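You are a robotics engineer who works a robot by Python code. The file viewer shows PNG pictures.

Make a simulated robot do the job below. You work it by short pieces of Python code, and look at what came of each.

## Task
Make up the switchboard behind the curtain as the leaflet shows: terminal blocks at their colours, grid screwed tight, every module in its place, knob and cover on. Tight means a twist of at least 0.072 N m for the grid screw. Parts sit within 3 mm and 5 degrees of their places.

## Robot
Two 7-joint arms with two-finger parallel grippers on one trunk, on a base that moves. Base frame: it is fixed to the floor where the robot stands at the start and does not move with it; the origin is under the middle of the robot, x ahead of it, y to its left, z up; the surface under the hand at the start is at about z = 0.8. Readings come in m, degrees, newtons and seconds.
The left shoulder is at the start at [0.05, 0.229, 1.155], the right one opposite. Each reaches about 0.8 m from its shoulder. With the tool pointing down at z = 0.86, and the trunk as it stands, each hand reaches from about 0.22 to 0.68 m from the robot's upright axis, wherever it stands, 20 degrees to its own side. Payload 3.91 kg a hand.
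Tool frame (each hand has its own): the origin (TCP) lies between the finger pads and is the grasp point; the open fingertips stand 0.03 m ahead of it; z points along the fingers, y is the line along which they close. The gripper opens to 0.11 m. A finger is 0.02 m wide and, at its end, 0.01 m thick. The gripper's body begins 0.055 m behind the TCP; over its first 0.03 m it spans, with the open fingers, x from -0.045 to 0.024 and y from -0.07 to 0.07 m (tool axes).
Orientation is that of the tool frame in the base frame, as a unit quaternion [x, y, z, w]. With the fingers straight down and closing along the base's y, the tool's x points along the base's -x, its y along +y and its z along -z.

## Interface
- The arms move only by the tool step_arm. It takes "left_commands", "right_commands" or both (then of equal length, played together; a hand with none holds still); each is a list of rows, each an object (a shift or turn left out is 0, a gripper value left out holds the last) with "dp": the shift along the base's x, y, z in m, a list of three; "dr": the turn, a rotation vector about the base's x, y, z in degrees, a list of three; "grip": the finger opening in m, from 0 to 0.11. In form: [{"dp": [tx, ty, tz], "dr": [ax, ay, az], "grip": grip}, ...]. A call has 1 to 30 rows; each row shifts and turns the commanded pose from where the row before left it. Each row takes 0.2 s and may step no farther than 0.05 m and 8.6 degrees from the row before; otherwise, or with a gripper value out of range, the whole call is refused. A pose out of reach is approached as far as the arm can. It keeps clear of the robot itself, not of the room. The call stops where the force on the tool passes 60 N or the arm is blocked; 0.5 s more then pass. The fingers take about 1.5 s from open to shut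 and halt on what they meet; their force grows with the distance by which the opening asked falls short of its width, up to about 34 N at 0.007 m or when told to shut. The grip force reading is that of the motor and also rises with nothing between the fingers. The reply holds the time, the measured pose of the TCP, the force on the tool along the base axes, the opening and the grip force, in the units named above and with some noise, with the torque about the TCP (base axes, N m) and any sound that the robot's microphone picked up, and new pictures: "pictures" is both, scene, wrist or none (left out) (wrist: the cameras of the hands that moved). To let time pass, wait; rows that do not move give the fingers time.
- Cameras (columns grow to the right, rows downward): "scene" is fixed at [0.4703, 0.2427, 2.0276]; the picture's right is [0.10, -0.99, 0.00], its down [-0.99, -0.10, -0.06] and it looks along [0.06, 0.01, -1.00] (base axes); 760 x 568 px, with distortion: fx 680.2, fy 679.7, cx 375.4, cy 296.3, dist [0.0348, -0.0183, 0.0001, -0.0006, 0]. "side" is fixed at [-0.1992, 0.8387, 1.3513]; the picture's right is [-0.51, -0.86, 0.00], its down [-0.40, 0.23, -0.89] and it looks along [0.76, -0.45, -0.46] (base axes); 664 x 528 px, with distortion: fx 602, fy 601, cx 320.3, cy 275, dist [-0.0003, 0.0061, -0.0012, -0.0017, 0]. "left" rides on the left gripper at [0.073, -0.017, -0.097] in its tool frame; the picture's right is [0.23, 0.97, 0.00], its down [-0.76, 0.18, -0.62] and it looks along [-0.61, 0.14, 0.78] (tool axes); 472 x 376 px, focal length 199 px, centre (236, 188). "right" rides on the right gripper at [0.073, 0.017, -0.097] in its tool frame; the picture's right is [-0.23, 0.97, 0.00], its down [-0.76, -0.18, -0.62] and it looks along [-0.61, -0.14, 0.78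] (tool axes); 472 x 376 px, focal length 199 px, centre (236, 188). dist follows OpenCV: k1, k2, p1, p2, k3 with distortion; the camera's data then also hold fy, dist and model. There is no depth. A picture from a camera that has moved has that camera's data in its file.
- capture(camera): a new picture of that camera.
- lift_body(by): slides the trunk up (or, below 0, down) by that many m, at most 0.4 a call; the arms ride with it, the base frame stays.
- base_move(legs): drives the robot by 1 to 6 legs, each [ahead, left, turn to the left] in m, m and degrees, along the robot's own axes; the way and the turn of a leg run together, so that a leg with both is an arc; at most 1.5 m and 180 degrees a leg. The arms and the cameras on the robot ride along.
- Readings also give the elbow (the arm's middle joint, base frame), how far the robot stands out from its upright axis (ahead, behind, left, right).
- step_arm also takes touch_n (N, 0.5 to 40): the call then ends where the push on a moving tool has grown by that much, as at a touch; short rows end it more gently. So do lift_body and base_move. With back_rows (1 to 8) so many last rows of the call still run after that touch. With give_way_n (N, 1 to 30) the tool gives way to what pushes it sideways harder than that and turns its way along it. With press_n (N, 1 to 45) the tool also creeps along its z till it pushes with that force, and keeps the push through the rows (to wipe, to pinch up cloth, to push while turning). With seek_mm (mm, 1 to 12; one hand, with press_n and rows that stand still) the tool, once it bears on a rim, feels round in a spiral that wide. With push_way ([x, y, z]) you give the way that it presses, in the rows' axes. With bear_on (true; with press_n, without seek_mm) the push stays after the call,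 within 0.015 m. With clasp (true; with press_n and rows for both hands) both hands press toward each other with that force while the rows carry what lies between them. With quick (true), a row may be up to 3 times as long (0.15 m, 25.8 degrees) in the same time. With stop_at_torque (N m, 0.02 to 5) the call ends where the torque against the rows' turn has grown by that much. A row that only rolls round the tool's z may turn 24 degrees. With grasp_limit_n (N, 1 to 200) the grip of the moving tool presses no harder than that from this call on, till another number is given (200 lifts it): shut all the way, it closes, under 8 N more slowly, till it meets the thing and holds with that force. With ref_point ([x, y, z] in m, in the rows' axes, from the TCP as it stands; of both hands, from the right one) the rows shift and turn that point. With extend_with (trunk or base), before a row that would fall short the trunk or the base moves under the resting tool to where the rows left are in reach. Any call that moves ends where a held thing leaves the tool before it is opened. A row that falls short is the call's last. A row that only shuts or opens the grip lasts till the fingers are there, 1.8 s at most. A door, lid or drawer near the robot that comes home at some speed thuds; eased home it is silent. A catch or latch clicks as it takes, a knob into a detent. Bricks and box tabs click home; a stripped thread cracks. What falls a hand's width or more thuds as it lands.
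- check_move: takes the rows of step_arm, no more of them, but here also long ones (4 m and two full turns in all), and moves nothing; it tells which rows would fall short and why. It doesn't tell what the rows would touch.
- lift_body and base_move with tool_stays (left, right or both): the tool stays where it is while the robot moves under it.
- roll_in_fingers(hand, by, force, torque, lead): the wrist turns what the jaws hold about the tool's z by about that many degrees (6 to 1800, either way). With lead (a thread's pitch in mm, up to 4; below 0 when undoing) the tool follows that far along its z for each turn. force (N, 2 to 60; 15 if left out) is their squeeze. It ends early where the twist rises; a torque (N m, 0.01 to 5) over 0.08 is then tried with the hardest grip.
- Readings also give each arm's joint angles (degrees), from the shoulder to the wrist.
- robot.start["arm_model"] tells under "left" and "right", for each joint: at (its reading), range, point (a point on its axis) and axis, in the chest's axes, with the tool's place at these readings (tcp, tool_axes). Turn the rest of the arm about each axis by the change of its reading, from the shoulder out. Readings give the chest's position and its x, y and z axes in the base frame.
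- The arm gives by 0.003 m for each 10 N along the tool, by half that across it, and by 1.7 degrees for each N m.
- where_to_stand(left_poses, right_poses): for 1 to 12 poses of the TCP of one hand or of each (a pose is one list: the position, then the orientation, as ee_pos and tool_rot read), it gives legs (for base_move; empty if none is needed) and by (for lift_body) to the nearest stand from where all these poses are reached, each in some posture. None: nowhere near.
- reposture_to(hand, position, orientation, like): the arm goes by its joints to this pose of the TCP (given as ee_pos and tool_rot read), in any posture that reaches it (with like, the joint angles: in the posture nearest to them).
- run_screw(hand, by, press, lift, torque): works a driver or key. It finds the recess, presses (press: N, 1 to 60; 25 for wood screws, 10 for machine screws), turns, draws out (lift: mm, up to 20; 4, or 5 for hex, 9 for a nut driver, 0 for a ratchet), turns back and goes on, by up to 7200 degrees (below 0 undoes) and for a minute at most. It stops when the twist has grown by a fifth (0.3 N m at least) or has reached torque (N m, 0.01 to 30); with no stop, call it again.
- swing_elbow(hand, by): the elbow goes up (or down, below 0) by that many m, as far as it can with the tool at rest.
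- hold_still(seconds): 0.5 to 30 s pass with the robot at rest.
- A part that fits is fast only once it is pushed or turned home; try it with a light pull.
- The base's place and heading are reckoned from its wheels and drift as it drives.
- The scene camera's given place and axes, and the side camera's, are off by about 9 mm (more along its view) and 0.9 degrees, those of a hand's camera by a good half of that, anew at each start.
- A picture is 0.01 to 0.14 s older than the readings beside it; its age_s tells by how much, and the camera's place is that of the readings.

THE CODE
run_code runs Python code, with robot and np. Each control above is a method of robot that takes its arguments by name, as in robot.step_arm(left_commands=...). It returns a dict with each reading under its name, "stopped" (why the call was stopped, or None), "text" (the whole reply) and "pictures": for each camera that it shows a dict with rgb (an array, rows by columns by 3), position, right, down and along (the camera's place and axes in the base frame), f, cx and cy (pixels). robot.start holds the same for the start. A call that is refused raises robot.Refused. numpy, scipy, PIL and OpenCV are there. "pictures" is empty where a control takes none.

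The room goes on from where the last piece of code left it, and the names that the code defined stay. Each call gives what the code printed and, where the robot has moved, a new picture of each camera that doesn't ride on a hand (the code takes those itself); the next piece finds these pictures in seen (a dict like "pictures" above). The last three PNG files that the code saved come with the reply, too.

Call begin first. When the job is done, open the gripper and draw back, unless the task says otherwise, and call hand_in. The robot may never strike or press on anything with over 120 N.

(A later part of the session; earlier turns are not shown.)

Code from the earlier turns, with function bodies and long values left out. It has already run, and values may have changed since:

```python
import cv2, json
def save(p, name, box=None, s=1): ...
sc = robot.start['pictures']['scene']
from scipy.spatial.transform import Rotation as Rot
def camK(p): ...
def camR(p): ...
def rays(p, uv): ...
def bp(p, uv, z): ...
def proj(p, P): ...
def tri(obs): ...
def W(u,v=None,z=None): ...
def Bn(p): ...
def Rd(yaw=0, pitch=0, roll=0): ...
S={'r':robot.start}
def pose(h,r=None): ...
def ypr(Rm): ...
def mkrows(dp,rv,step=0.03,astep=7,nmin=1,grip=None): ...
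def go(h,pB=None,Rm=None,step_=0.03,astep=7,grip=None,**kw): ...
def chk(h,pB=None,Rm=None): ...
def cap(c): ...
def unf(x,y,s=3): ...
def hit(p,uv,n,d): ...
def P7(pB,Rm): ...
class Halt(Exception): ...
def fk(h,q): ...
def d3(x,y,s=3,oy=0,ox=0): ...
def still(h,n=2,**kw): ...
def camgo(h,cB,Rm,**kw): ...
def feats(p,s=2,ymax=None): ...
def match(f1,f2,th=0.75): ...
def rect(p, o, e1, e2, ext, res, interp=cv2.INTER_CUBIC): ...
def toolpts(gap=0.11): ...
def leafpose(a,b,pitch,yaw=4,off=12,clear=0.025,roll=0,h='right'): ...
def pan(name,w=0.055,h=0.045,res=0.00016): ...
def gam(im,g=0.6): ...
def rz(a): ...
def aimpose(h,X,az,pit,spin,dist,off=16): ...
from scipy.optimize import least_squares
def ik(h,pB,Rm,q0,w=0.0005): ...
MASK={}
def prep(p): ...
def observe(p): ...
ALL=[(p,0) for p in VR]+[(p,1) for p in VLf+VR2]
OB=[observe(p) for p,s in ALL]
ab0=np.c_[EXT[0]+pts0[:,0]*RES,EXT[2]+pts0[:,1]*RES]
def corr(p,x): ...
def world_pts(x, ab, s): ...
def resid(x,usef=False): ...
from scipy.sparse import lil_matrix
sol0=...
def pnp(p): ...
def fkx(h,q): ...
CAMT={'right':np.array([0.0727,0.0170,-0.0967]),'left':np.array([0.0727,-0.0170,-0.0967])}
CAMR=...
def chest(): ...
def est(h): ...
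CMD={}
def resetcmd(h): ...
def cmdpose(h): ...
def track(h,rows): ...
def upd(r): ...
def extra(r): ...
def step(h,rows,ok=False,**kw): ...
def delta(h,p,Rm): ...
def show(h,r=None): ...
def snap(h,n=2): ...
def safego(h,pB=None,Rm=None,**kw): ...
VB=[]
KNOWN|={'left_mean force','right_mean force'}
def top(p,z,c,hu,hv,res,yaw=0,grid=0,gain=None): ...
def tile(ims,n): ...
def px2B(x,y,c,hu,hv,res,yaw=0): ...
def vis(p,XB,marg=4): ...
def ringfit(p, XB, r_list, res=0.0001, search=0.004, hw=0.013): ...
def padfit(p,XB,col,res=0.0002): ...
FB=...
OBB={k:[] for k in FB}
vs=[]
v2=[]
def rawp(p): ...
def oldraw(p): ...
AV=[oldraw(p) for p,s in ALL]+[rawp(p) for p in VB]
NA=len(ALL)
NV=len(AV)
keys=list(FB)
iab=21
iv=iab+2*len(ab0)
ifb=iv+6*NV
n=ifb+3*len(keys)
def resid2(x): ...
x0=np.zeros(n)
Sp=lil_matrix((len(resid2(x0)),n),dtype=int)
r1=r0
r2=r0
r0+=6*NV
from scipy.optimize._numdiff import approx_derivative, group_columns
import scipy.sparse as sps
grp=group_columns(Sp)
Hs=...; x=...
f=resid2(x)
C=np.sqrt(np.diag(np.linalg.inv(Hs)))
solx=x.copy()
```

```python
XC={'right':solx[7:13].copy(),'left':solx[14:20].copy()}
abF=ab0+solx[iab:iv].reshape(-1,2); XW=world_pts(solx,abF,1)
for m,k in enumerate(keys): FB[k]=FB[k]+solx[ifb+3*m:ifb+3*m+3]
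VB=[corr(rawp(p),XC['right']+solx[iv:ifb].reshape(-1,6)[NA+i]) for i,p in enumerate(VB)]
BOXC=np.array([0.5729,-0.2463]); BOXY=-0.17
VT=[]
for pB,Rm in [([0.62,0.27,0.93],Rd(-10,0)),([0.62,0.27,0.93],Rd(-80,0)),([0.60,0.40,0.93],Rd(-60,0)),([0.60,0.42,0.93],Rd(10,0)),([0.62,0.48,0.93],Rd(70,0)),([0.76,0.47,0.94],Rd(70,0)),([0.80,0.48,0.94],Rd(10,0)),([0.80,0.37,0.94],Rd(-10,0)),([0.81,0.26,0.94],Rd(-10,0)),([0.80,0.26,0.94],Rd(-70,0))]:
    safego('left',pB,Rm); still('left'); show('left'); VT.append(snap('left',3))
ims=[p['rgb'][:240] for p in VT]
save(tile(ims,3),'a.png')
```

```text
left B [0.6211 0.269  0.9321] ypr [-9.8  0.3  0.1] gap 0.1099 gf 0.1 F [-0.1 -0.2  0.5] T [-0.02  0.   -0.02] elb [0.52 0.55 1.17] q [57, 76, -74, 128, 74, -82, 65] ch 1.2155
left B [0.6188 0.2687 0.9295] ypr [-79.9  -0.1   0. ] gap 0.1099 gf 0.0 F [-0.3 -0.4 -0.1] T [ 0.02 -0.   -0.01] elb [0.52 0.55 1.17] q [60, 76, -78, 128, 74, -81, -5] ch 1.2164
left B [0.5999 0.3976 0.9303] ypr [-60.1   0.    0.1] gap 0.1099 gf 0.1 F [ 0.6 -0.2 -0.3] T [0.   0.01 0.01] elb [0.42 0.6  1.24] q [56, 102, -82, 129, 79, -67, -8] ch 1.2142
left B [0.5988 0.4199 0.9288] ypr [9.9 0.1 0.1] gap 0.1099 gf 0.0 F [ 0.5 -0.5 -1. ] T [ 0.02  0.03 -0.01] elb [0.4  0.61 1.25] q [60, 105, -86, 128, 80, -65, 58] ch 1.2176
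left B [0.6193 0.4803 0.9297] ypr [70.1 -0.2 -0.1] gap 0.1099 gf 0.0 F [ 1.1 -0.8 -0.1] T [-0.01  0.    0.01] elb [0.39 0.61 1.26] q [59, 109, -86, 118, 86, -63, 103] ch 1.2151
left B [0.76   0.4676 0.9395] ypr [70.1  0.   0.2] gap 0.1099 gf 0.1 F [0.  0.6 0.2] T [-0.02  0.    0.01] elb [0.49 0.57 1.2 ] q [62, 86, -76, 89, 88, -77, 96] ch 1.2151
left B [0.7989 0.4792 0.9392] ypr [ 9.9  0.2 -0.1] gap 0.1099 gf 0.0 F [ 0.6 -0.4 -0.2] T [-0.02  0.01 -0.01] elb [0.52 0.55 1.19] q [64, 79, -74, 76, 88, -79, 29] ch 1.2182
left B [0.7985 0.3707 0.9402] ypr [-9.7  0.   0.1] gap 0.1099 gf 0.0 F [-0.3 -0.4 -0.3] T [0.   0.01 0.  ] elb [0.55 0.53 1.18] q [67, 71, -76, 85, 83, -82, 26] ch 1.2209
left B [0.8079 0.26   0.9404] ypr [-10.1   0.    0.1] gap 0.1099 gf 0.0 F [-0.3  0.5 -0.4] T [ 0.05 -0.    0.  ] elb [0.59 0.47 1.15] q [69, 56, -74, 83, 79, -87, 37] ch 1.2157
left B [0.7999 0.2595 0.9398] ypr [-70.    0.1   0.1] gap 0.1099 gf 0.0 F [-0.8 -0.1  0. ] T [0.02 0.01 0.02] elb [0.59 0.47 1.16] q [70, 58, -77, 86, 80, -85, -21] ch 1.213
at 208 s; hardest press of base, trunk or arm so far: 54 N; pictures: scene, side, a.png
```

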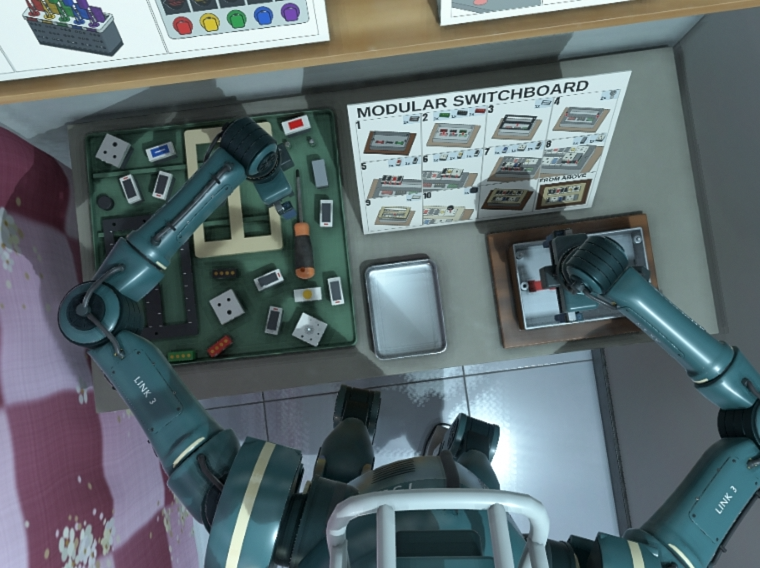

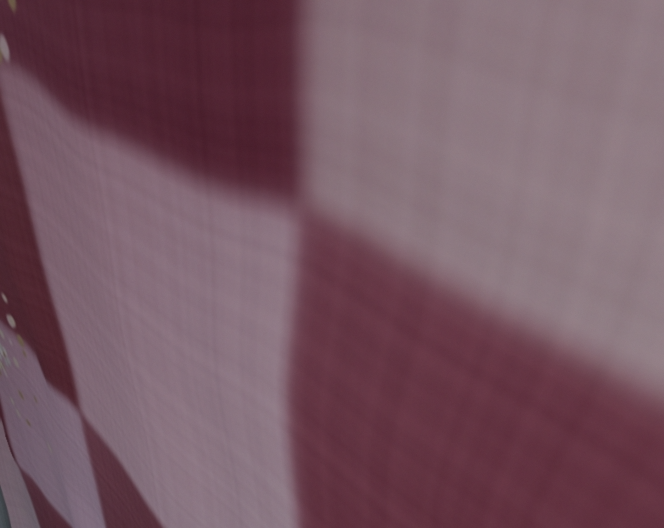

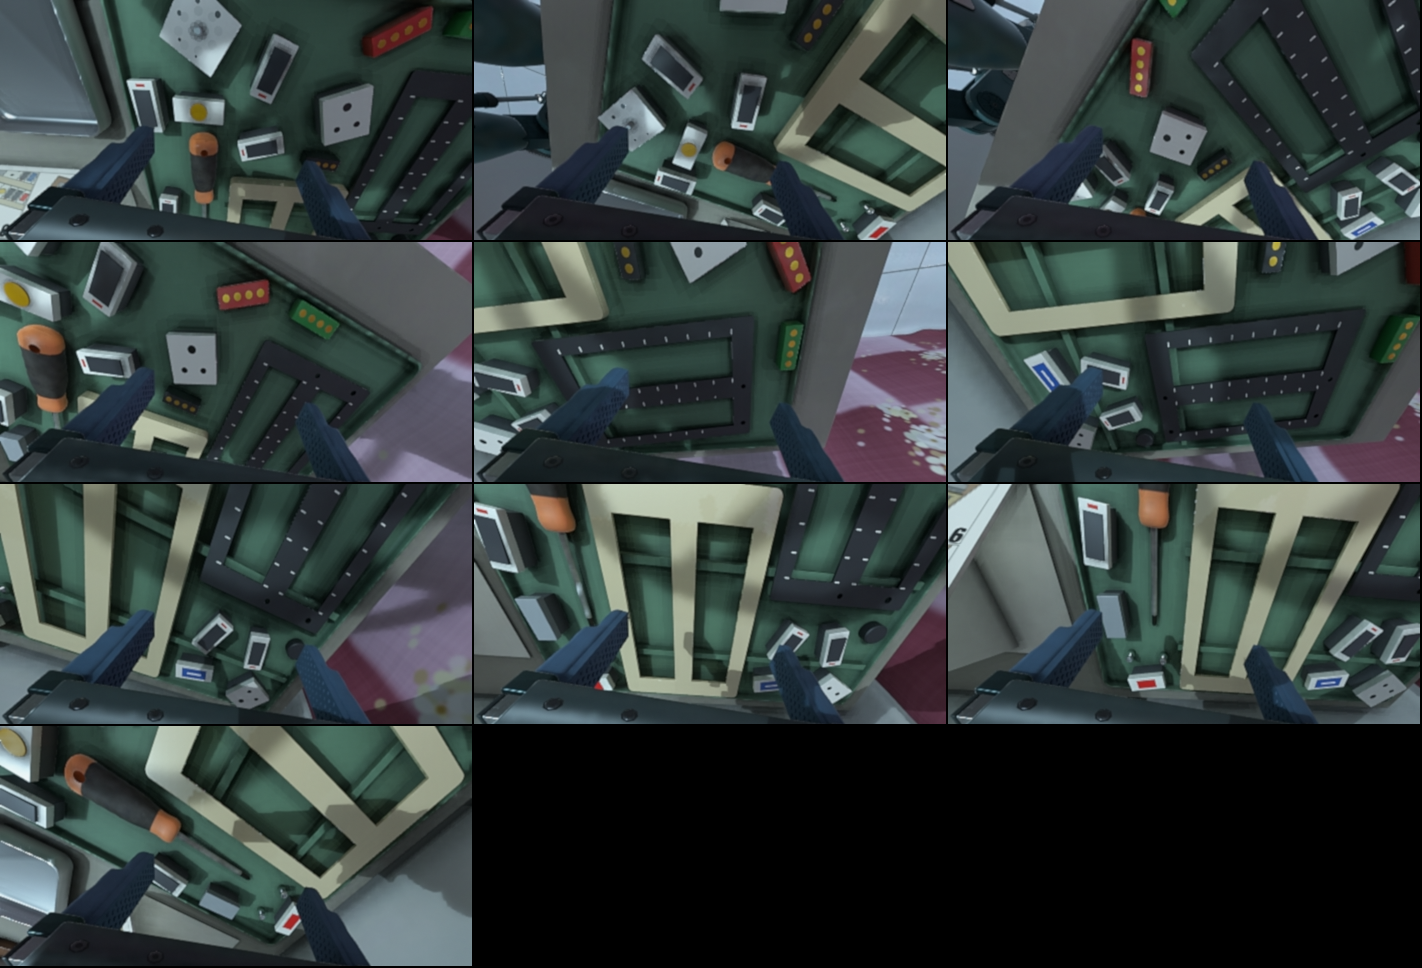

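```python
scr=dict(sc); ix,uv=observe(scr); print(len(ix))
Xs=np.vstack([XW[ix],W(np.array([FB['bL'],FB['bR']]))]); 
uvs=np.vstack([uv,[d3(327,546,6)[0]+470,d3(327,546,6)[1]+195],[d3(1037,452,6)[0]+470,d3(1037,452,6)[1]+195]])
wt=np.r_[np.ones(len(ix)),4,4]
def fitscene(Xs,uvs,wt):
    s=least_squares(lambda x:np.r_[((proj(corr(scr,x),Xs)-uvs)*wt[:,None]).ravel(),x[:3]/0.03*0.3],np.zeros(6),loss='soft_l1',f_scale=0.5); 
    print(s.x[:3]*1e3,np.degrees(s.x[3:]),(proj(corr(scr,s.x),Xs)-uvs).std(0)); return s.x
XS=fitscene(Xs,uvs,wt); SC=corr(scr,XS)
def scene(n=3):
    ps=[cap('scene') for i in range(n)]; p=dict(ps[0]); p['rgb']=np.mean([q['rgb'] for q in ps],0).round().astype(np.uint8); return corr(p,XS)
def sweep(V,c,hw=0.015,zs=np.arange(0.80,0.845,0.001),res=0.0004):
    out=[]
    V=[p for p in V if all(vis(p,np.r_[c[0]+a,c[1]+b,0.82]) for a in (-hw,hw) for b in (-hw,hw))]
    if len(V)<2: return None,len(V),0
    for z in zs:
        P=[]
        for p in V:
            g=np.log(top(p,z,c,hw,hw,res).astype(np.float32)+10); g=cv2.GaussianBlur(g,(0,0),1.5)-cv2.GaussianBlur(g,(0,0),8); g=g.ravel(); g-=g.mean(); P.append(g/np.linalg.norm(g))
        M=np.array(P)@np.array(P).T; out.append((M.sum()-len(V))/(len(V)*(len(V)-1)))
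    return zs[np.argmax(out)],len(V),max(out)
def c4(x,y): return ((x+0.5)/4-0.5+70,(y+0.5)/4-0.5+95)
PX=dict(sock1=(172,222),blue=(362,226),red=(903,117),screw1=(870,197),screw2=(965,185),grey=(998,312),swA=(238,372),swB=(367,360),knob=(138,430),swC=(1025,472),swD=(793,739),swE=(1062,783),swF=(815,900),yellow=(950,797),reg=(958,937),sock2=(626,845),tblack=(618,712),tred=(599,1004),tgreen=(443,1044),gridfar=(297,504),gridnear=(345,953),gridfar2=(176,517),gridnear2=(224,966),gridmid=(322,728),covnear=(645,578),covfar=(608,187),drv=(932,700))
PARTS={}
for k,xy in PX.items():
    c=Bn(bp(SC,c4(*xy),0.822)); z,nv,sco=sweep(VT,c,0.012)
    if z: c=Bn(bp(SC,c4(*xy),z))
    PARTS[k]=c; print(k,c,z,nv,round(sco,2))
```

```text
197
[ 16.5752   3.3768 -18.718 ] [-0.4194  0.5285 -0.5248] [0.1303 0.1609]
sock1 [0.9169 0.549  0.836 ] 0.8360000000000001 2 0.97
blue [0.9034 0.4642 0.837 ] 0.8370000000000001 3 0.91
red [0.9211 0.2162 0.835 ] 0.8350000000000001 2 0.96
screw1 [0.8942 0.2382 0.811 ] 0.811 3 0.67
screw2 [0.8938 0.194  0.811 ] 0.811 2 0.67
grey [0.8254 0.1849 0.839 ] 0.8390000000000001 3 0.94
swA [0.8445 0.527  0.837 ] 0.8370000000000001 5 0.8
swB [0.8423 0.4691 0.837 ] 0.8370000000000001 4 0.77
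knob [0.834  0.5883 0.8   ] 0.8 2 0.77
swC [0.7516 0.1823 0.839 ] 0.8390000000000001 2 0.62
swD [0.6465 0.3007 0.837 ] 0.8370000000000001 3 0.93
swE [0.6109 0.1844 0.835 ] 0.8350000000000001 3 0.88
swF [0.5738 0.2999 0.837 ] 0.8370000000000001 3 0.86
yellow [0.6115 0.2349 0.834 ] 0.8340000000000001 3 0.83
reg [0.5494 0.2405 0.822 ] None 1 0
sock2 [0.6094 0.3801 0.837 ] 0.8370000000000001 3 0.9
tblack [0.6706 0.3792 0.825 ] 0.8250000000000001 2 0.85
tred [0.5413 0.4034 0.824 ] 0.8240000000000001 3 0.63
tgreen [0.5331 0.4757 0.82  ] 0.8200000000000001 2 0.86
gridfar [0.7851 0.5128 0.821 ] 0.8210000000000001 4 0.86
gridnear [0.5802 0.5182 0.809 ] 0.809 3 0.79
gridfar2 [0.7862 0.5673 0.822 ] 0.8220000000000001 4 0.83
gridnear2 [0.5818 0.5733 0.808 ] 0.808 3 0.9
gridmid [0.6828 0.5151 0.815 ] 0.8150000000000001 5 0.87
covnear [0.7286 0.3588 0.83  ] 0.8300000000000001 5 0.74
covfar [0.9054 0.3517 0.84  ] 0.8400000000000001 2 0.94
drv [0.6558 0.2372 0.835 ] 0.8350000000000001 4 0.76
at 208 s; hardest press of base, trunk or arm so far: 54 N; pictures: none, as the robot has not moved
```

```python
ims=[]
for k in ('tred','tgreen','tblack'):
    row=[top(p,0.823,PARTS[k],0.04,0.04,0.0002,grid=0.01,gain=0.7) for p in VT if vis(p,PARTS[k],15)][:4]
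    while len(row)<4: row.append(row[0]*0)
    ims+=row
save(tile(ims,4),'a.png')
save(top(SC,0.825,(0.73,0.38),0.25,0.26,0.0004,grid=0.05),'b.png')
```

```text
at 208 s; hardest press of base, trunk or arm so far: 54 N; pictures: a.png, b.png
```

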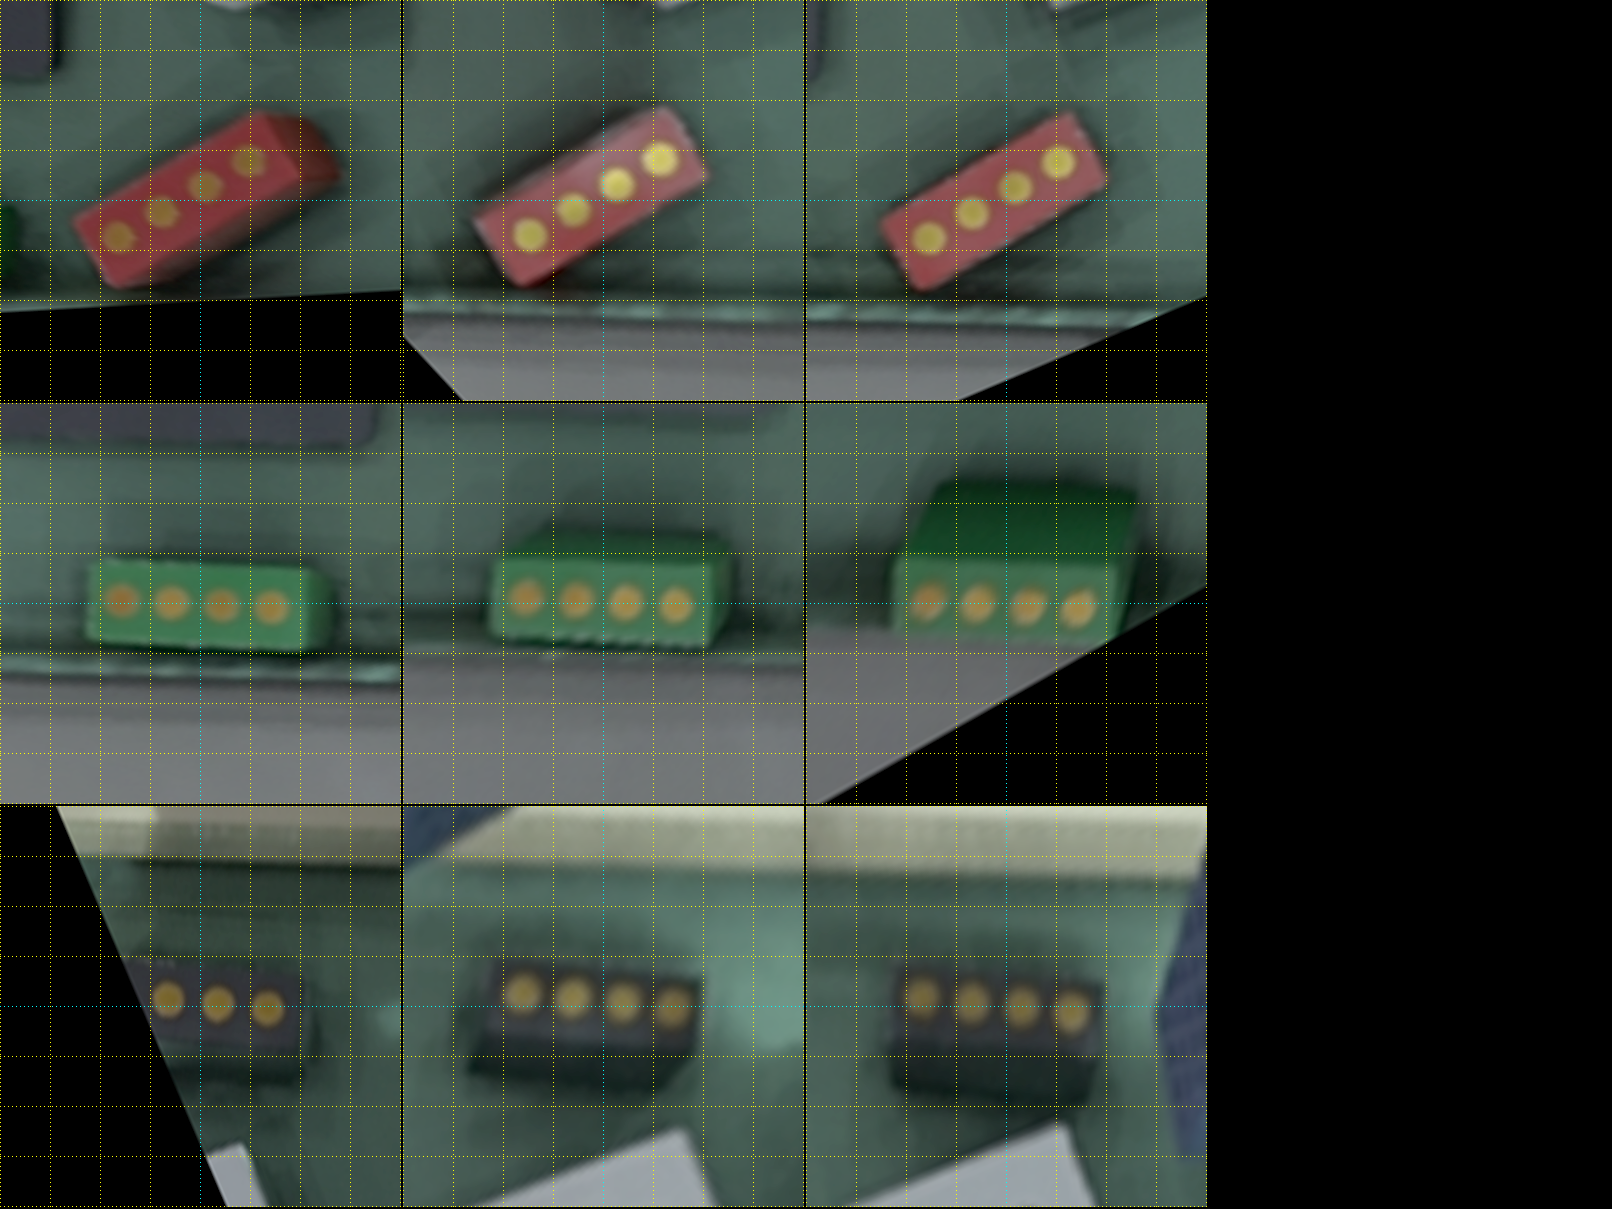

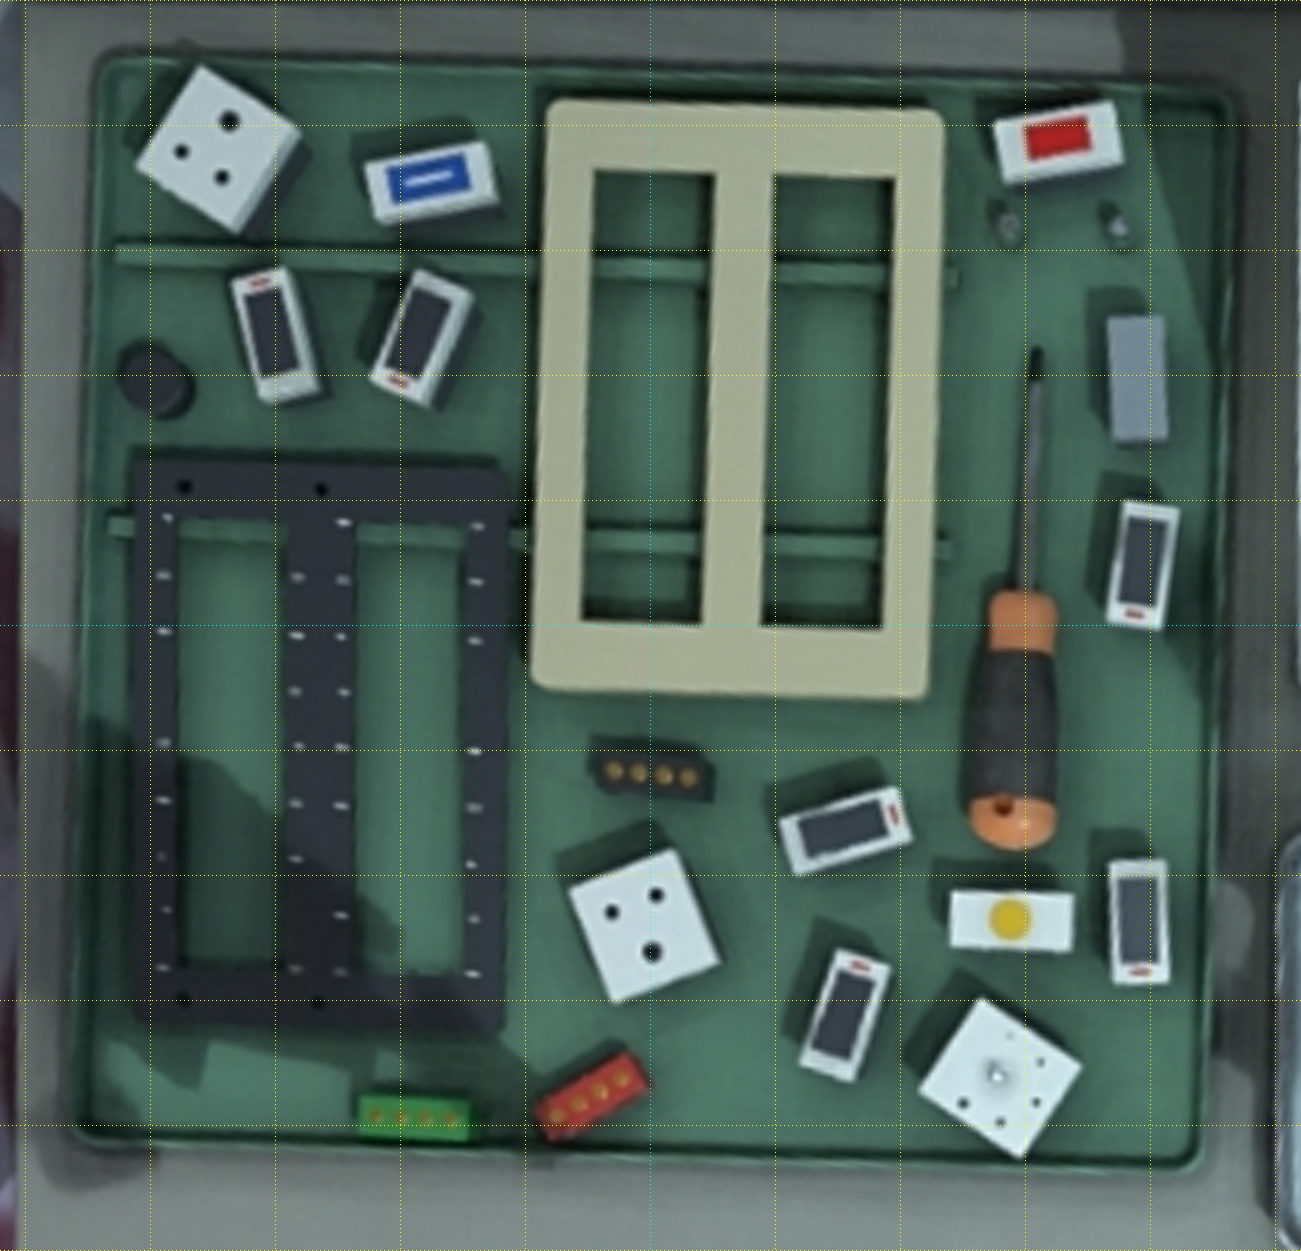

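```python
def curyaw(h):
    y=ypr(cmdpose(h)[1])[0]; q7=S['r'][h+'_joint angles'][6]
    g=-(q7+135) if h=='right' else q7-60
    return y+360*np.round((g-y)/360)
def path(h,pB,yaw,pitch=0,roll=0,step_=0.03,astep=8):
    p0,Rc=cmdpose(h); a0=ypr(Rc); a0[0]=curyaw(h); a1=np.array([a0[0] if yaw is None else yaw,pitch,roll],float)
    p1=p0 if pB is None else W(pB)
    n=max(1,int(np.ceil(np.linalg.norm(p1-p0)/step_)),int(np.ceil(np.linalg.norm(a1-a0)/astep)))
    rows=[];Rp=Rc
    for i in range(1,n+1):
        Rn=Rd(*(a0+(a1-a0)*i/n)); rows.append({'dp':((p1-p0)/n).tolist(),'dr':Rot.from_matrix(Rn@Rp.T).as_rotvec(degrees=True).tolist()}); Rp=Rn
    return rows
def mv(h,pB=None,yaw=None,pitch=0,roll=0,step_=0.03,astep=8,grip=None,check=True,**kw):
    rows=path(h,pB,yaw,pitch,roll,step_,astep)
    if check:
        rr=rows
        if len(rows)>30:
            rr=path(h,pB,yaw,pitch,roll,0.05,15)[:30]
        c=robot.check_move(**{h+'_commands':rr})['text']
        if 'every row' not in c: raise Halt('unreachable: '+c)
    if grip is not None:
        for x in rows: x['grip']=float(grip)
    return step(h,rows,**kw)
def here(h): return Bn(cmdpose(h)[0])
def rel(h,dB,step_=0.03,**kw):
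    return step(h,mkrows(W(dB),np.zeros(3),step_),**kw)
def grip(h,g,n=1,**kw):
    return step(h,[{'grip':float(g)}]+[{'dp':[0,0,0]} for i in range(n)],**kw)
def force(h,n=3):
    r=still(h,n); return Bn(r[h+'_mean force'])
def touch(h,dist,fn=3,step_=0.001,d=(0,0,-1)):
    r=rel(h,np.array(d)*dist,step_,touch_n=fn,ok=True); return r['stopped']
STG=np.array([0.57,-0.045])
mv('right',[0.57,-0.1,0.97],-90,grip=0.01); mv('right',[*STG,0.86],-90); mv('right',[*STG,0.84],-90,touch_n=4)
print(touch('right',0.02)); F=force('right'); show('right'); print(F)
rel('right',[0,0,0.01]); print(touch('right',0.02)); F=force('right'); show('right'); print(F)
rel('right',[0,0,0.12]); mv('right',[0.57,-0.24,0.97],-90,grip=0.05)
mv('left',[0.65,0.2,0.96],-10,grip=0.01); mv('left',[*STG,0.95],0); mv('left',[*STG,0.86],0); mv('left',[*STG,0.84],0,touch_n=4)
print(touch('left',0.02)); F=force('left'); show('left'); print(F)
rel('left',[0,0,0.01]); print(touch('left',0.02)); F=force('left'); show('left'); print(F)
rel('left',[0,0,0.1]); show('left')
```

```text
>> stopped in row 13 (right hand): the force on the tool changed by as much as was asked; the commanded pose now lies on the row's line, as far along as the tool got
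stopped in row 13 (right hand): the force on the tool changed by as much as was asked; the commanded pose now lies on the row's line, as far along as the tool got
right B [ 0.5687 -0.0444  0.8301] ypr [-89.9  -0.    0.2] gap 0.0093 gf 0.1 F [ 0.  -0.4 -0.1] T [-0.01  0.02  0.02] elb [ 0.39 -0.28  1.09] q [67, 15, -98, 90, -113, 77, -33] ch 1.2157
[-0.6017 -0.2912  0.6   ]
   >> stopped in row 13 (right hand): the force on the tool changed by as much as was asked; the commanded pose now lies on the row's line, as far along as the tool got
stopped in row 13 (right hand): the force on the tool changed by as much as was asked; the commanded pose now lies on the row's line, as far along as the tool got
right B [ 0.5693 -0.0442  0.8298] ypr [-89.9   0.    0.2] gap 0.0093 gf 0.0 F [0.  0.1 0.6] T [-0.03 -0.   -0.01] elb [ 0.4  -0.28  1.1 ] q [67, 14, -98, 90, -113, 77, -33] ch 1.2157
[-0.0845  0.1223  0.48  ]
   >> stopped in row 13 (left hand): the force on the tool changed by as much as was asked; the commanded pose now lies on the row's line, as far along as the tool got
stopped in row 13 (left hand): the force on the tool changed by as much as was asked; the commanded pose now lies on the row's line, as far along as the tool got
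left B [ 0.5701 -0.0449  0.8298] ypr [ 0.2  0.  -0.1] gap 0.0106 gf 0.1 F [-0.1 -0.8 -0.2] T [-0.02  0.01  0.  ] elb [0.6  0.25 1.06] q [59, 13, -88, 88, 60, -84, 99] ch 1.2162
[-0.0875 -0.2877 -0.16  ]
   >> stopped in row 13 (left hand): the force on the tool changed by as much as was asked; the commanded pose now lies on the row's line, as far along as the tool got
stopped in row 13 (left hand): the force on the tool changed by as much as was asked; the commanded pose now lies on the row's line, as far along as the tool got
left B [ 0.5708 -0.045   0.8294] ypr [ 0.3  0.  -0. ] gap 0.0106 gf 0.1 F [0.7 0.4 0.4] T [0.03 0.03 0.  ] elb [0.6  0.25 1.06] q [59, 13, -88, 88, 60, -84, 99] ch 1.2162
[ 0.3452 -0.1933  0.51  ]
left B [ 0.571  -0.0438  0.9309] ypr [ 0.2  0.1 -0. ] gap 0.0106 gf 0.0 F [-0.3  0.5  0.4] T [ 0.04 -0.02 -0.01] elb [0.62 0.25 1.1 ] q [67, 14, -81, 97, 68, -95, 103] ch 1.2167
at 243 s; hardest press of base, trunk or arm so far: 54 N; pictures: scene, side
```

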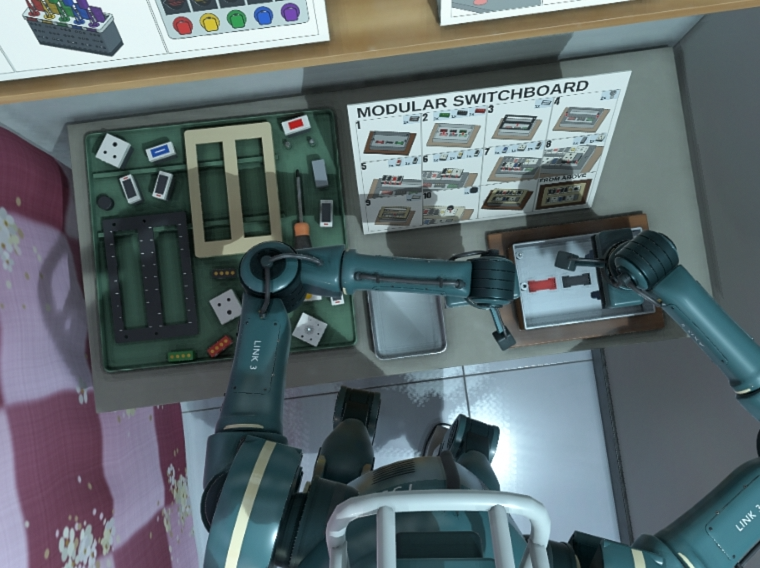

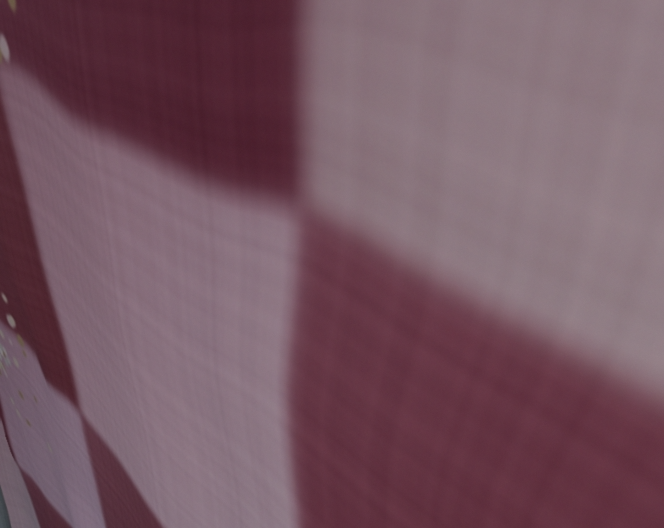

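```python
def step(h,rows,ok=False,**kw):
    r=None
    for i in range(0,len(rows),30):
        rr=rows[i:i+30]; pc=cmdpose(h)[0]
        r=upd(robot.step_arm(**{h+'_commands':rr},**kw)); extra(r)
        if any(k in kw for k in ('press_n','give_way_n','ref_point')): resetcmd(h)
        elif r['stopped'] and "row's line" in r['stopped'] and all(np.abs(x.get('dr',[0])).sum()<0.05 for x in rr):
            d=np.sum([x.get('dp',[0,0,0]) for x in rr],0); d=d/np.linalg.norm(d)
            CMD[h]['p']=CMD[h]['p']+d*((est(h)[0]-pc)@d); CMD[h]['b']=[np.mean(CMD[h]['b'][-30:],0)]*min(3,len(CMD[h]['b']))
        elif r['stopped']: resetcmd(h)
        else: track(h,rr)
        if r['stopped']:
            if ok: return r
            show(h); raise Halt(r['stopped'])
    return r
def extra(r):
    for l in r['text'].split('\n'):
        k=l.split(':')[0]
        if k in KNOWN or 'joints allow' in k or k.startswith('pictures'): continue
        print('   >>',l.replace("the force on the tool changed by as much as was asked; the commanded pose now lies on the row's line, as far along as the tool got",'touch'))
def m_rect(lx,ly,z=0,cx=0,cy=0,w=1,ds=0.002,sides='xXyY'):
    o=[]
    for s,k in ((-1,'x'),(1,'X')):
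        if k in sides:
            for y in np.linspace(-ly/2+0.001,ly/2-0.001,max(2,int(ly/ds))): o.append((cx+s*lx/2,cy+y,z,s,0,w))
    for s,k in ((-1,'y'),(1,'Y')):
        if k in sides:
            for x in np.linspace(-lx/2+0.001,lx/2-0.001,max(2,int(lx/ds))): o.append((cx+x,cy+s*ly/2,z,0,s,w))
    return o
def m_circ(r,cx=0,cy=0,z=0,w=1,n=14):
    return [(cx+r*np.cos(a),cy+r*np.sin(a),z,np.cos(a),np.sin(a),w) for a in np.linspace(0,2*np.pi,n,endpoint=False)]
MOD={'term':np.array(m_rect(0.016,0.044,w=0.5)+sum([m_circ(0.0032,0,y,0.0003,1.5) for y in (-0.015,-0.005,0.005,0.015)],[]))}
def logimg(p):
    if 'lg' not in p:
        g=cv2.resize(p['rgb'].astype(np.float32),None,fx=3,fy=3,interpolation=cv2.INTER_CUBIC)
        p['lg']=np.sqrt(np.clip(cv2.GaussianBlur(g,(0,0),1.0),0,None)+20)
    return p['lg']
def samp(p,XB):
    uv=proj(p,W(XB.reshape(-1,3))).reshape(-1,2).astype(np.float32)*3+1; n=len(uv); k=-n%1000
    uv=np.vstack([uv,np.zeros((k,2),np.float32)]).reshape(-1,1000,2)
    return cv2.remap(logimg(p),uv[...,0],uv[...,1],cv2.INTER_LINEAR,borderMode=cv2.BORDER_REPLICATE).reshape(-1,3)[:n].reshape(XB.shape[:-1]+(3,))
def place(M,X,Rx=None):
    # X: (...,4) u,v,z,yaw
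    X=np.array(X,float); a=np.radians(X[...,3:4]); c,s=np.cos(a),np.sin(a)
    P=np.stack([c*M[:,0]-s*M[:,1],s*M[:,0]+c*M[:,1],0*c+M[:,2]],-1); N=np.stack([c*M[:,3]-s*M[:,4],s*M[:,3]+c*M[:,4],0*c*M[:,3]],-1)
    if Rx is not None: P=P@Rx.T; N=N@Rx.T
    return P+X[...,None,:3],N
def score(V,M,X,e=0.0005,Rx=None):
    P,N=place(M,X,Rx); t=0
    for p in V:
        d=np.linalg.norm(samp(p,P+N*e)-samp(p,P-N*e),axis=-1)
        t=t+(np.sqrt(d+0.15)*M[:,5]).sum(-1)/M[:,5].sum()
    return t/len(V)
def fit(V,M,x0,rng=0.005,arng=8,zr=0,Rx=None):
    if isinstance(V,dict): V=[V]
    x=np.array(x0,float)
    def grid(x,r,st,ar,ast,zr,zst,e):
        ax=[np.arange(-r,r+1e-9,st)]*2+[np.arange(-zr,zr+1e-9,zst) if zr else [0.]]+[np.arange(-ar,ar+1e-9,ast) if ar else [0.]]
        G=np.stack(np.meshgrid(*ax,indexing='ij'),-1).reshape(-1,4)+x
        s=np.concatenate([score(V,M,G[i:i+1500],e,Rx) for i in range(0,len(G),1500)]); return G[s.argmax()],s.max()
    x,s=grid(x,rng,0.001,arng,2,zr,0.0015,0.0009)
    x,s=grid(x,0.0012,0.0003,1.5 if arng else 0,0.5,0.0015 if zr else 0,0.0005,0.0005)
    x,s=grid(x,0.0003,0.0001,0.4 if arng else 0,0.2,0.0004 if zr else 0,0.0002,0.0004)
    return x,s
def overlay(p,M,x,hw=0.035,res=0.00015,Rx=None,hv=None,yaw=0):
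    hv=hv or hw
    im=top(p,x[2],x,hw,hv,res,gain=0.7,yaw=yaw).copy(); P,N=place(M,x,Rx)
    Q=Bn(bp(p,proj(p,W(P)),x[2])).reshape(-1,3); a=np.radians(yaw); eu=np.array([np.cos(a),np.sin(a)]); ev=np.array([-np.sin(a),np.cos(a)])
    for q in Q: d=q[:2]-x[:2]; cv2.circle(im,(int(round((hv-d@ev)/res)),int(round((hw-d@eu)/res))),1,(255,0,255),-1)
    return im
PP={}
for k,a in (('tred',30),('tgreen',-2),('tblack',-5)):
    V=[p for p in VT if vis(p,PARTS[k],15)][:4]
    x,s=fit(V,MOD['term'],[*PARTS[k][:2],0.823,a],zr=0.003); PP[k]=x; print(k,x,s)
mv('left',[0.62,0.15,0.95],-20); mv('left',[0.6,0.3,0.93],-50,grip=0.035)
x=PP['tred']; mv('left',[x[0],x[1],0.88],x[3]-90); still('left'); show('left')
p=snap('left'); x,s=fit(p,MOD['term'],x); print(x,s)
save(tile([overlay(p,MOD['term'],x),cv2.resize(p['rgb'][:240],None,fx=2,fy=2)],2),'a.png')
```

```text
tred [ 0.5416  0.4056  0.8245 30.5   ] 1.3147081669136795
tgreen [ 0.533   0.4762  0.8228 -2.6   ] 1.2073796216768828
tblack [ 0.6715  0.3807  0.8225 -5.3   ] 1.0783011162577316
left B [0.5425 0.4061 0.8785] ypr [-59.5   0.   -0.2] gap 0.0355 gf 0.0 F [ 0.5 -1.1  0.2] T [-0.01 -0.04 -0.01] elb [0.41 0.6  1.25] q [50, 104, -93, 134, 65, -54, 1] ch 1.2148
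[ 0.541   0.4061  0.8245 30.5   ] 1.1687459673797875
at 249 s; hardest press of base, trunk or arm so far: 54 N; pictures: scene, side, a.png
```

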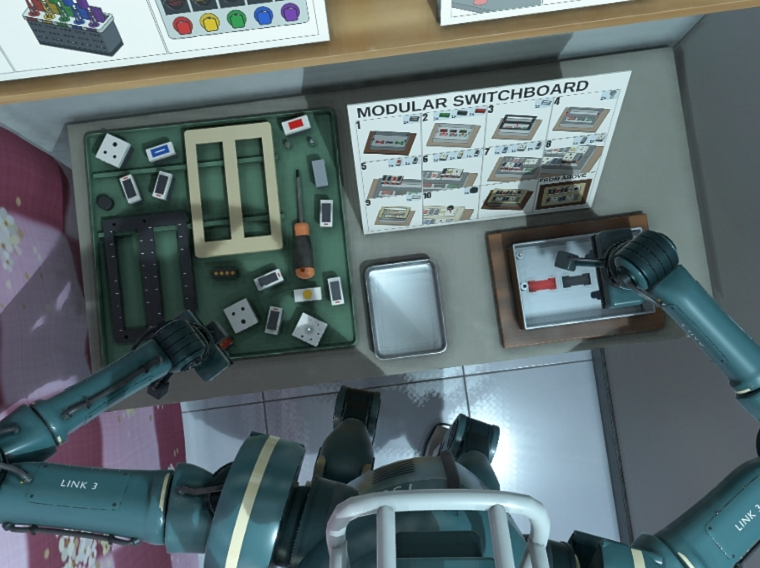

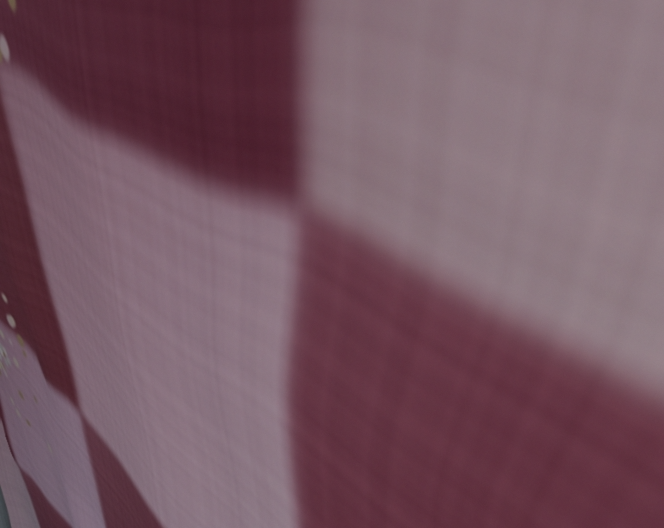

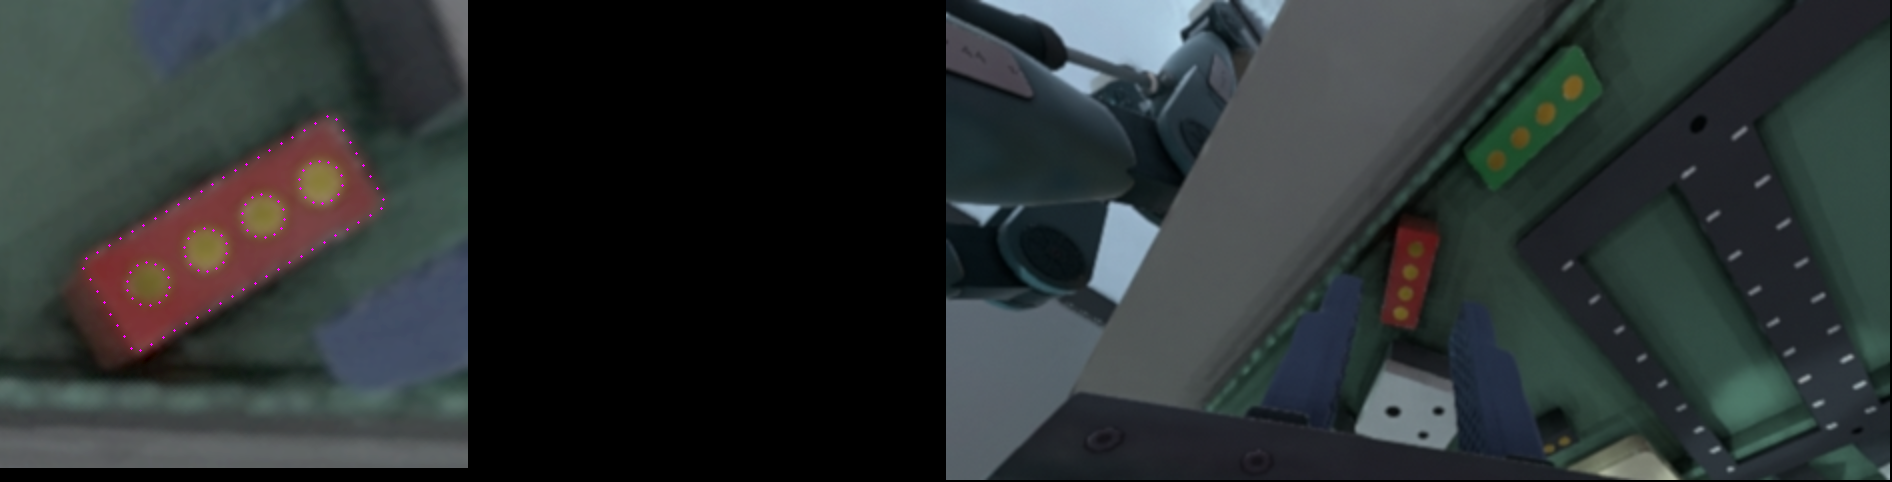

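```python
def trace(h,rows):
    for x in rows:
        step(h,[x]); show(h)
trace('left',mkrows(W([0,0,0.04]),np.zeros(3),0.01))
trace('left',mkrows(W([0.08,0,0.0]),np.zeros(3),0.02))
trace('left',mkrows(W([0.0,0,0.04]),np.zeros(3),0.02))
trace('left',mkrows(W([0.03,-0.2,0.0]),np.zeros(3),0.03))
mv('left',[0.6,0.0,0.97],-30)
S1=scene()
save(tile([top(q,0.825,(0.70,0.38),0.2,0.25,0.0006) for q in (SC,S1)],2),'a.png')
```

```text
left B [0.5419 0.4062 0.8897] ypr [-59.6   0.   -0.1] gap 0.0355 gf 0.0 F [-0.1  0.4  0. ] T [ 0.02 -0.03  0.03] elb [0.4  0.61 1.26] q [51, 106, -92, 135, 66, -55, 0] ch 1.2148
left B [0.5421 0.406  0.9001] ypr [-59.4   0.1  -0.2] gap 0.0355 gf 0.1 F [-0.5  0.  -0.3] T [ 0.02 -0.   -0.02] elb [0.39 0.61 1.26] q [51, 107, -90, 136, 68, -57, -2] ch 1.2148
left B [0.5415 0.4073 0.909 ] ypr [-59.4   0.   -0.2] gap 0.0355 gf 0.0 F [ 0.6  0.5 -0.5] T [-0.04 -0.04 -0.01] elb [0.39 0.61 1.26] q [52, 109, -89, 137, 70, -58, -3] ch 1.2148
left B [0.5417 0.4062 0.9204] ypr [-59.5   0.1  -0.2] gap 0.0355 gf 0.1 F [ 0.1 -0.2  0.5] T [ 0.   -0.04  0.03] elb [0.39 0.6  1.27] q [52, 110, -87, 138, 72, -59, -4] ch 1.2148
left B [0.5621 0.4057 0.9179] ypr [-59.5   0.   -0.2] gap 0.0355 gf 0.1 F [-0.   0.4 -0.1] T [-0.02  0.   -0.02] elb [0.4  0.61 1.26] q [53, 107, -85, 135, 74, -61, -5] ch 1.2148
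left B [0.5823 0.406  0.918 ] ypr [-59.4   0.   -0.2] gap 0.0355 gf 0.1 F [-0.2  0.1  0. ] T [ 0.01  0.01 -0.03] elb [0.41 0.6  1.25] q [53, 104, -83, 131, 77, -62, -7] ch 1.2148
left B [0.6026 0.4068 0.9178] ypr [-59.5   0.1  -0.2] gap 0.0355 gf 0.2 F [-0.7  0.1 -0.1] T [ 0.01 -0.    0.02] elb [0.42 0.6  1.25] q [54, 102, -82, 127, 79, -64, -9] ch 1.2148
left B [0.6231 0.406  0.919 ] ypr [-59.5   0.   -0.2] gap 0.0355 gf 0.0 F [ 0.2 -0.1 -0.5] T [-0.03 -0.    0.  ] elb [0.43 0.6  1.24] q [54, 99, -80, 123, 80, -66, -10] ch 1.2148
left B [0.6231 0.4073 0.9372] ypr [-59.5  -0.   -0.2] gap 0.0355 gf 0.1 F [0.1 0.2 0.6] T [-0.01  0.01  0.02] elb [0.43 0.6  1.24] q [55, 101, -78, 124, 82, -68, -11] ch 1.2148
left B [0.623  0.4056 0.9583] ypr [-59.5   0.   -0.2] gap 0.0355 gf 0.1 F [ 0.3  0.  -0.5] T [-0.02  0.    0.01] elb [0.42 0.6  1.24] q [57, 102, -75, 126, 85, -72, -12] ch 1.2148
left B [0.6275 0.3764 0.9592] ypr [-59.4   0.   -0.1] gap 0.0355 gf 0.0 F [0.4 0.2 1. ] T [ 0.03 -0.05 -0.01] elb [0.44 0.59 1.23] q [57, 97, -73, 127, 83, -75, -6] ch 1.2148
left B [0.6306 0.3492 0.9593] ypr [-59.4  -0.1  -0.2] gap 0.0355 gf 0.1 F [-0.6 -0.1 -0.4] T [ 0.01 -0.02  0.01] elb [0.46 0.59 1.22] q [57, 92, -72, 127, 82, -78, -1] ch 1.2148
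left B [0.6358 0.3197 0.9594] ypr [-59.4  -0.   -0.1] gap 0.0355 gf 0.1 F [-0.8  0.2 -0.8] T [-0.04 -0.03 -0.03] elb [0.49 0.58 1.2 ] q [58, 86, -70, 127, 81, -81, 4] ch 1.2148
left B [0.6391 0.291  0.9595] ypr [-59.5  -0.   -0.1] gap 0.0355 gf 0.1 F [-0.7  0.1  0.5] T [-0.   -0.01 -0.02] elb [0.51 0.56 1.19] q [62, 80, -74, 126, 80, -84, 8] ch 1.2176
left B [0.644  0.2623 0.9588] ypr [-59.5  -0.   -0.2] gap 0.0355 gf 0.0 F [ 0.5  0.1 -0.6] T [ 0.01 -0.01  0.  ] elb [0.53 0.54 1.18] q [62, 74, -73, 124, 79, -86, 12] ch 1.2176
left B [0.6488 0.2333 0.9587] ypr [-59.5  -0.1  -0.1] gap 0.0355 gf 0.1 F [ 0.5 -0.1  0.7] T [-0.03 -0.01  0.  ] elb [0.56 0.52 1.16] q [63, 68, -73, 122, 78, -88, 16] ch 1.2176
left B [0.6518 0.2043 0.9597] ypr [-59.4  -0.1  -0.2] gap 0.0355 gf 0.0 F [ 0.3  0.8 -0.2] T [-0.04 -0.01  0.  ] elb [0.57 0.49 1.15] q [64, 62, -73, 120, 77, -91, 19] ch 1.2176
at 262 s; hardest press of base, trunk or arm so far: 54 N; pictures: scene, side, a.png
```

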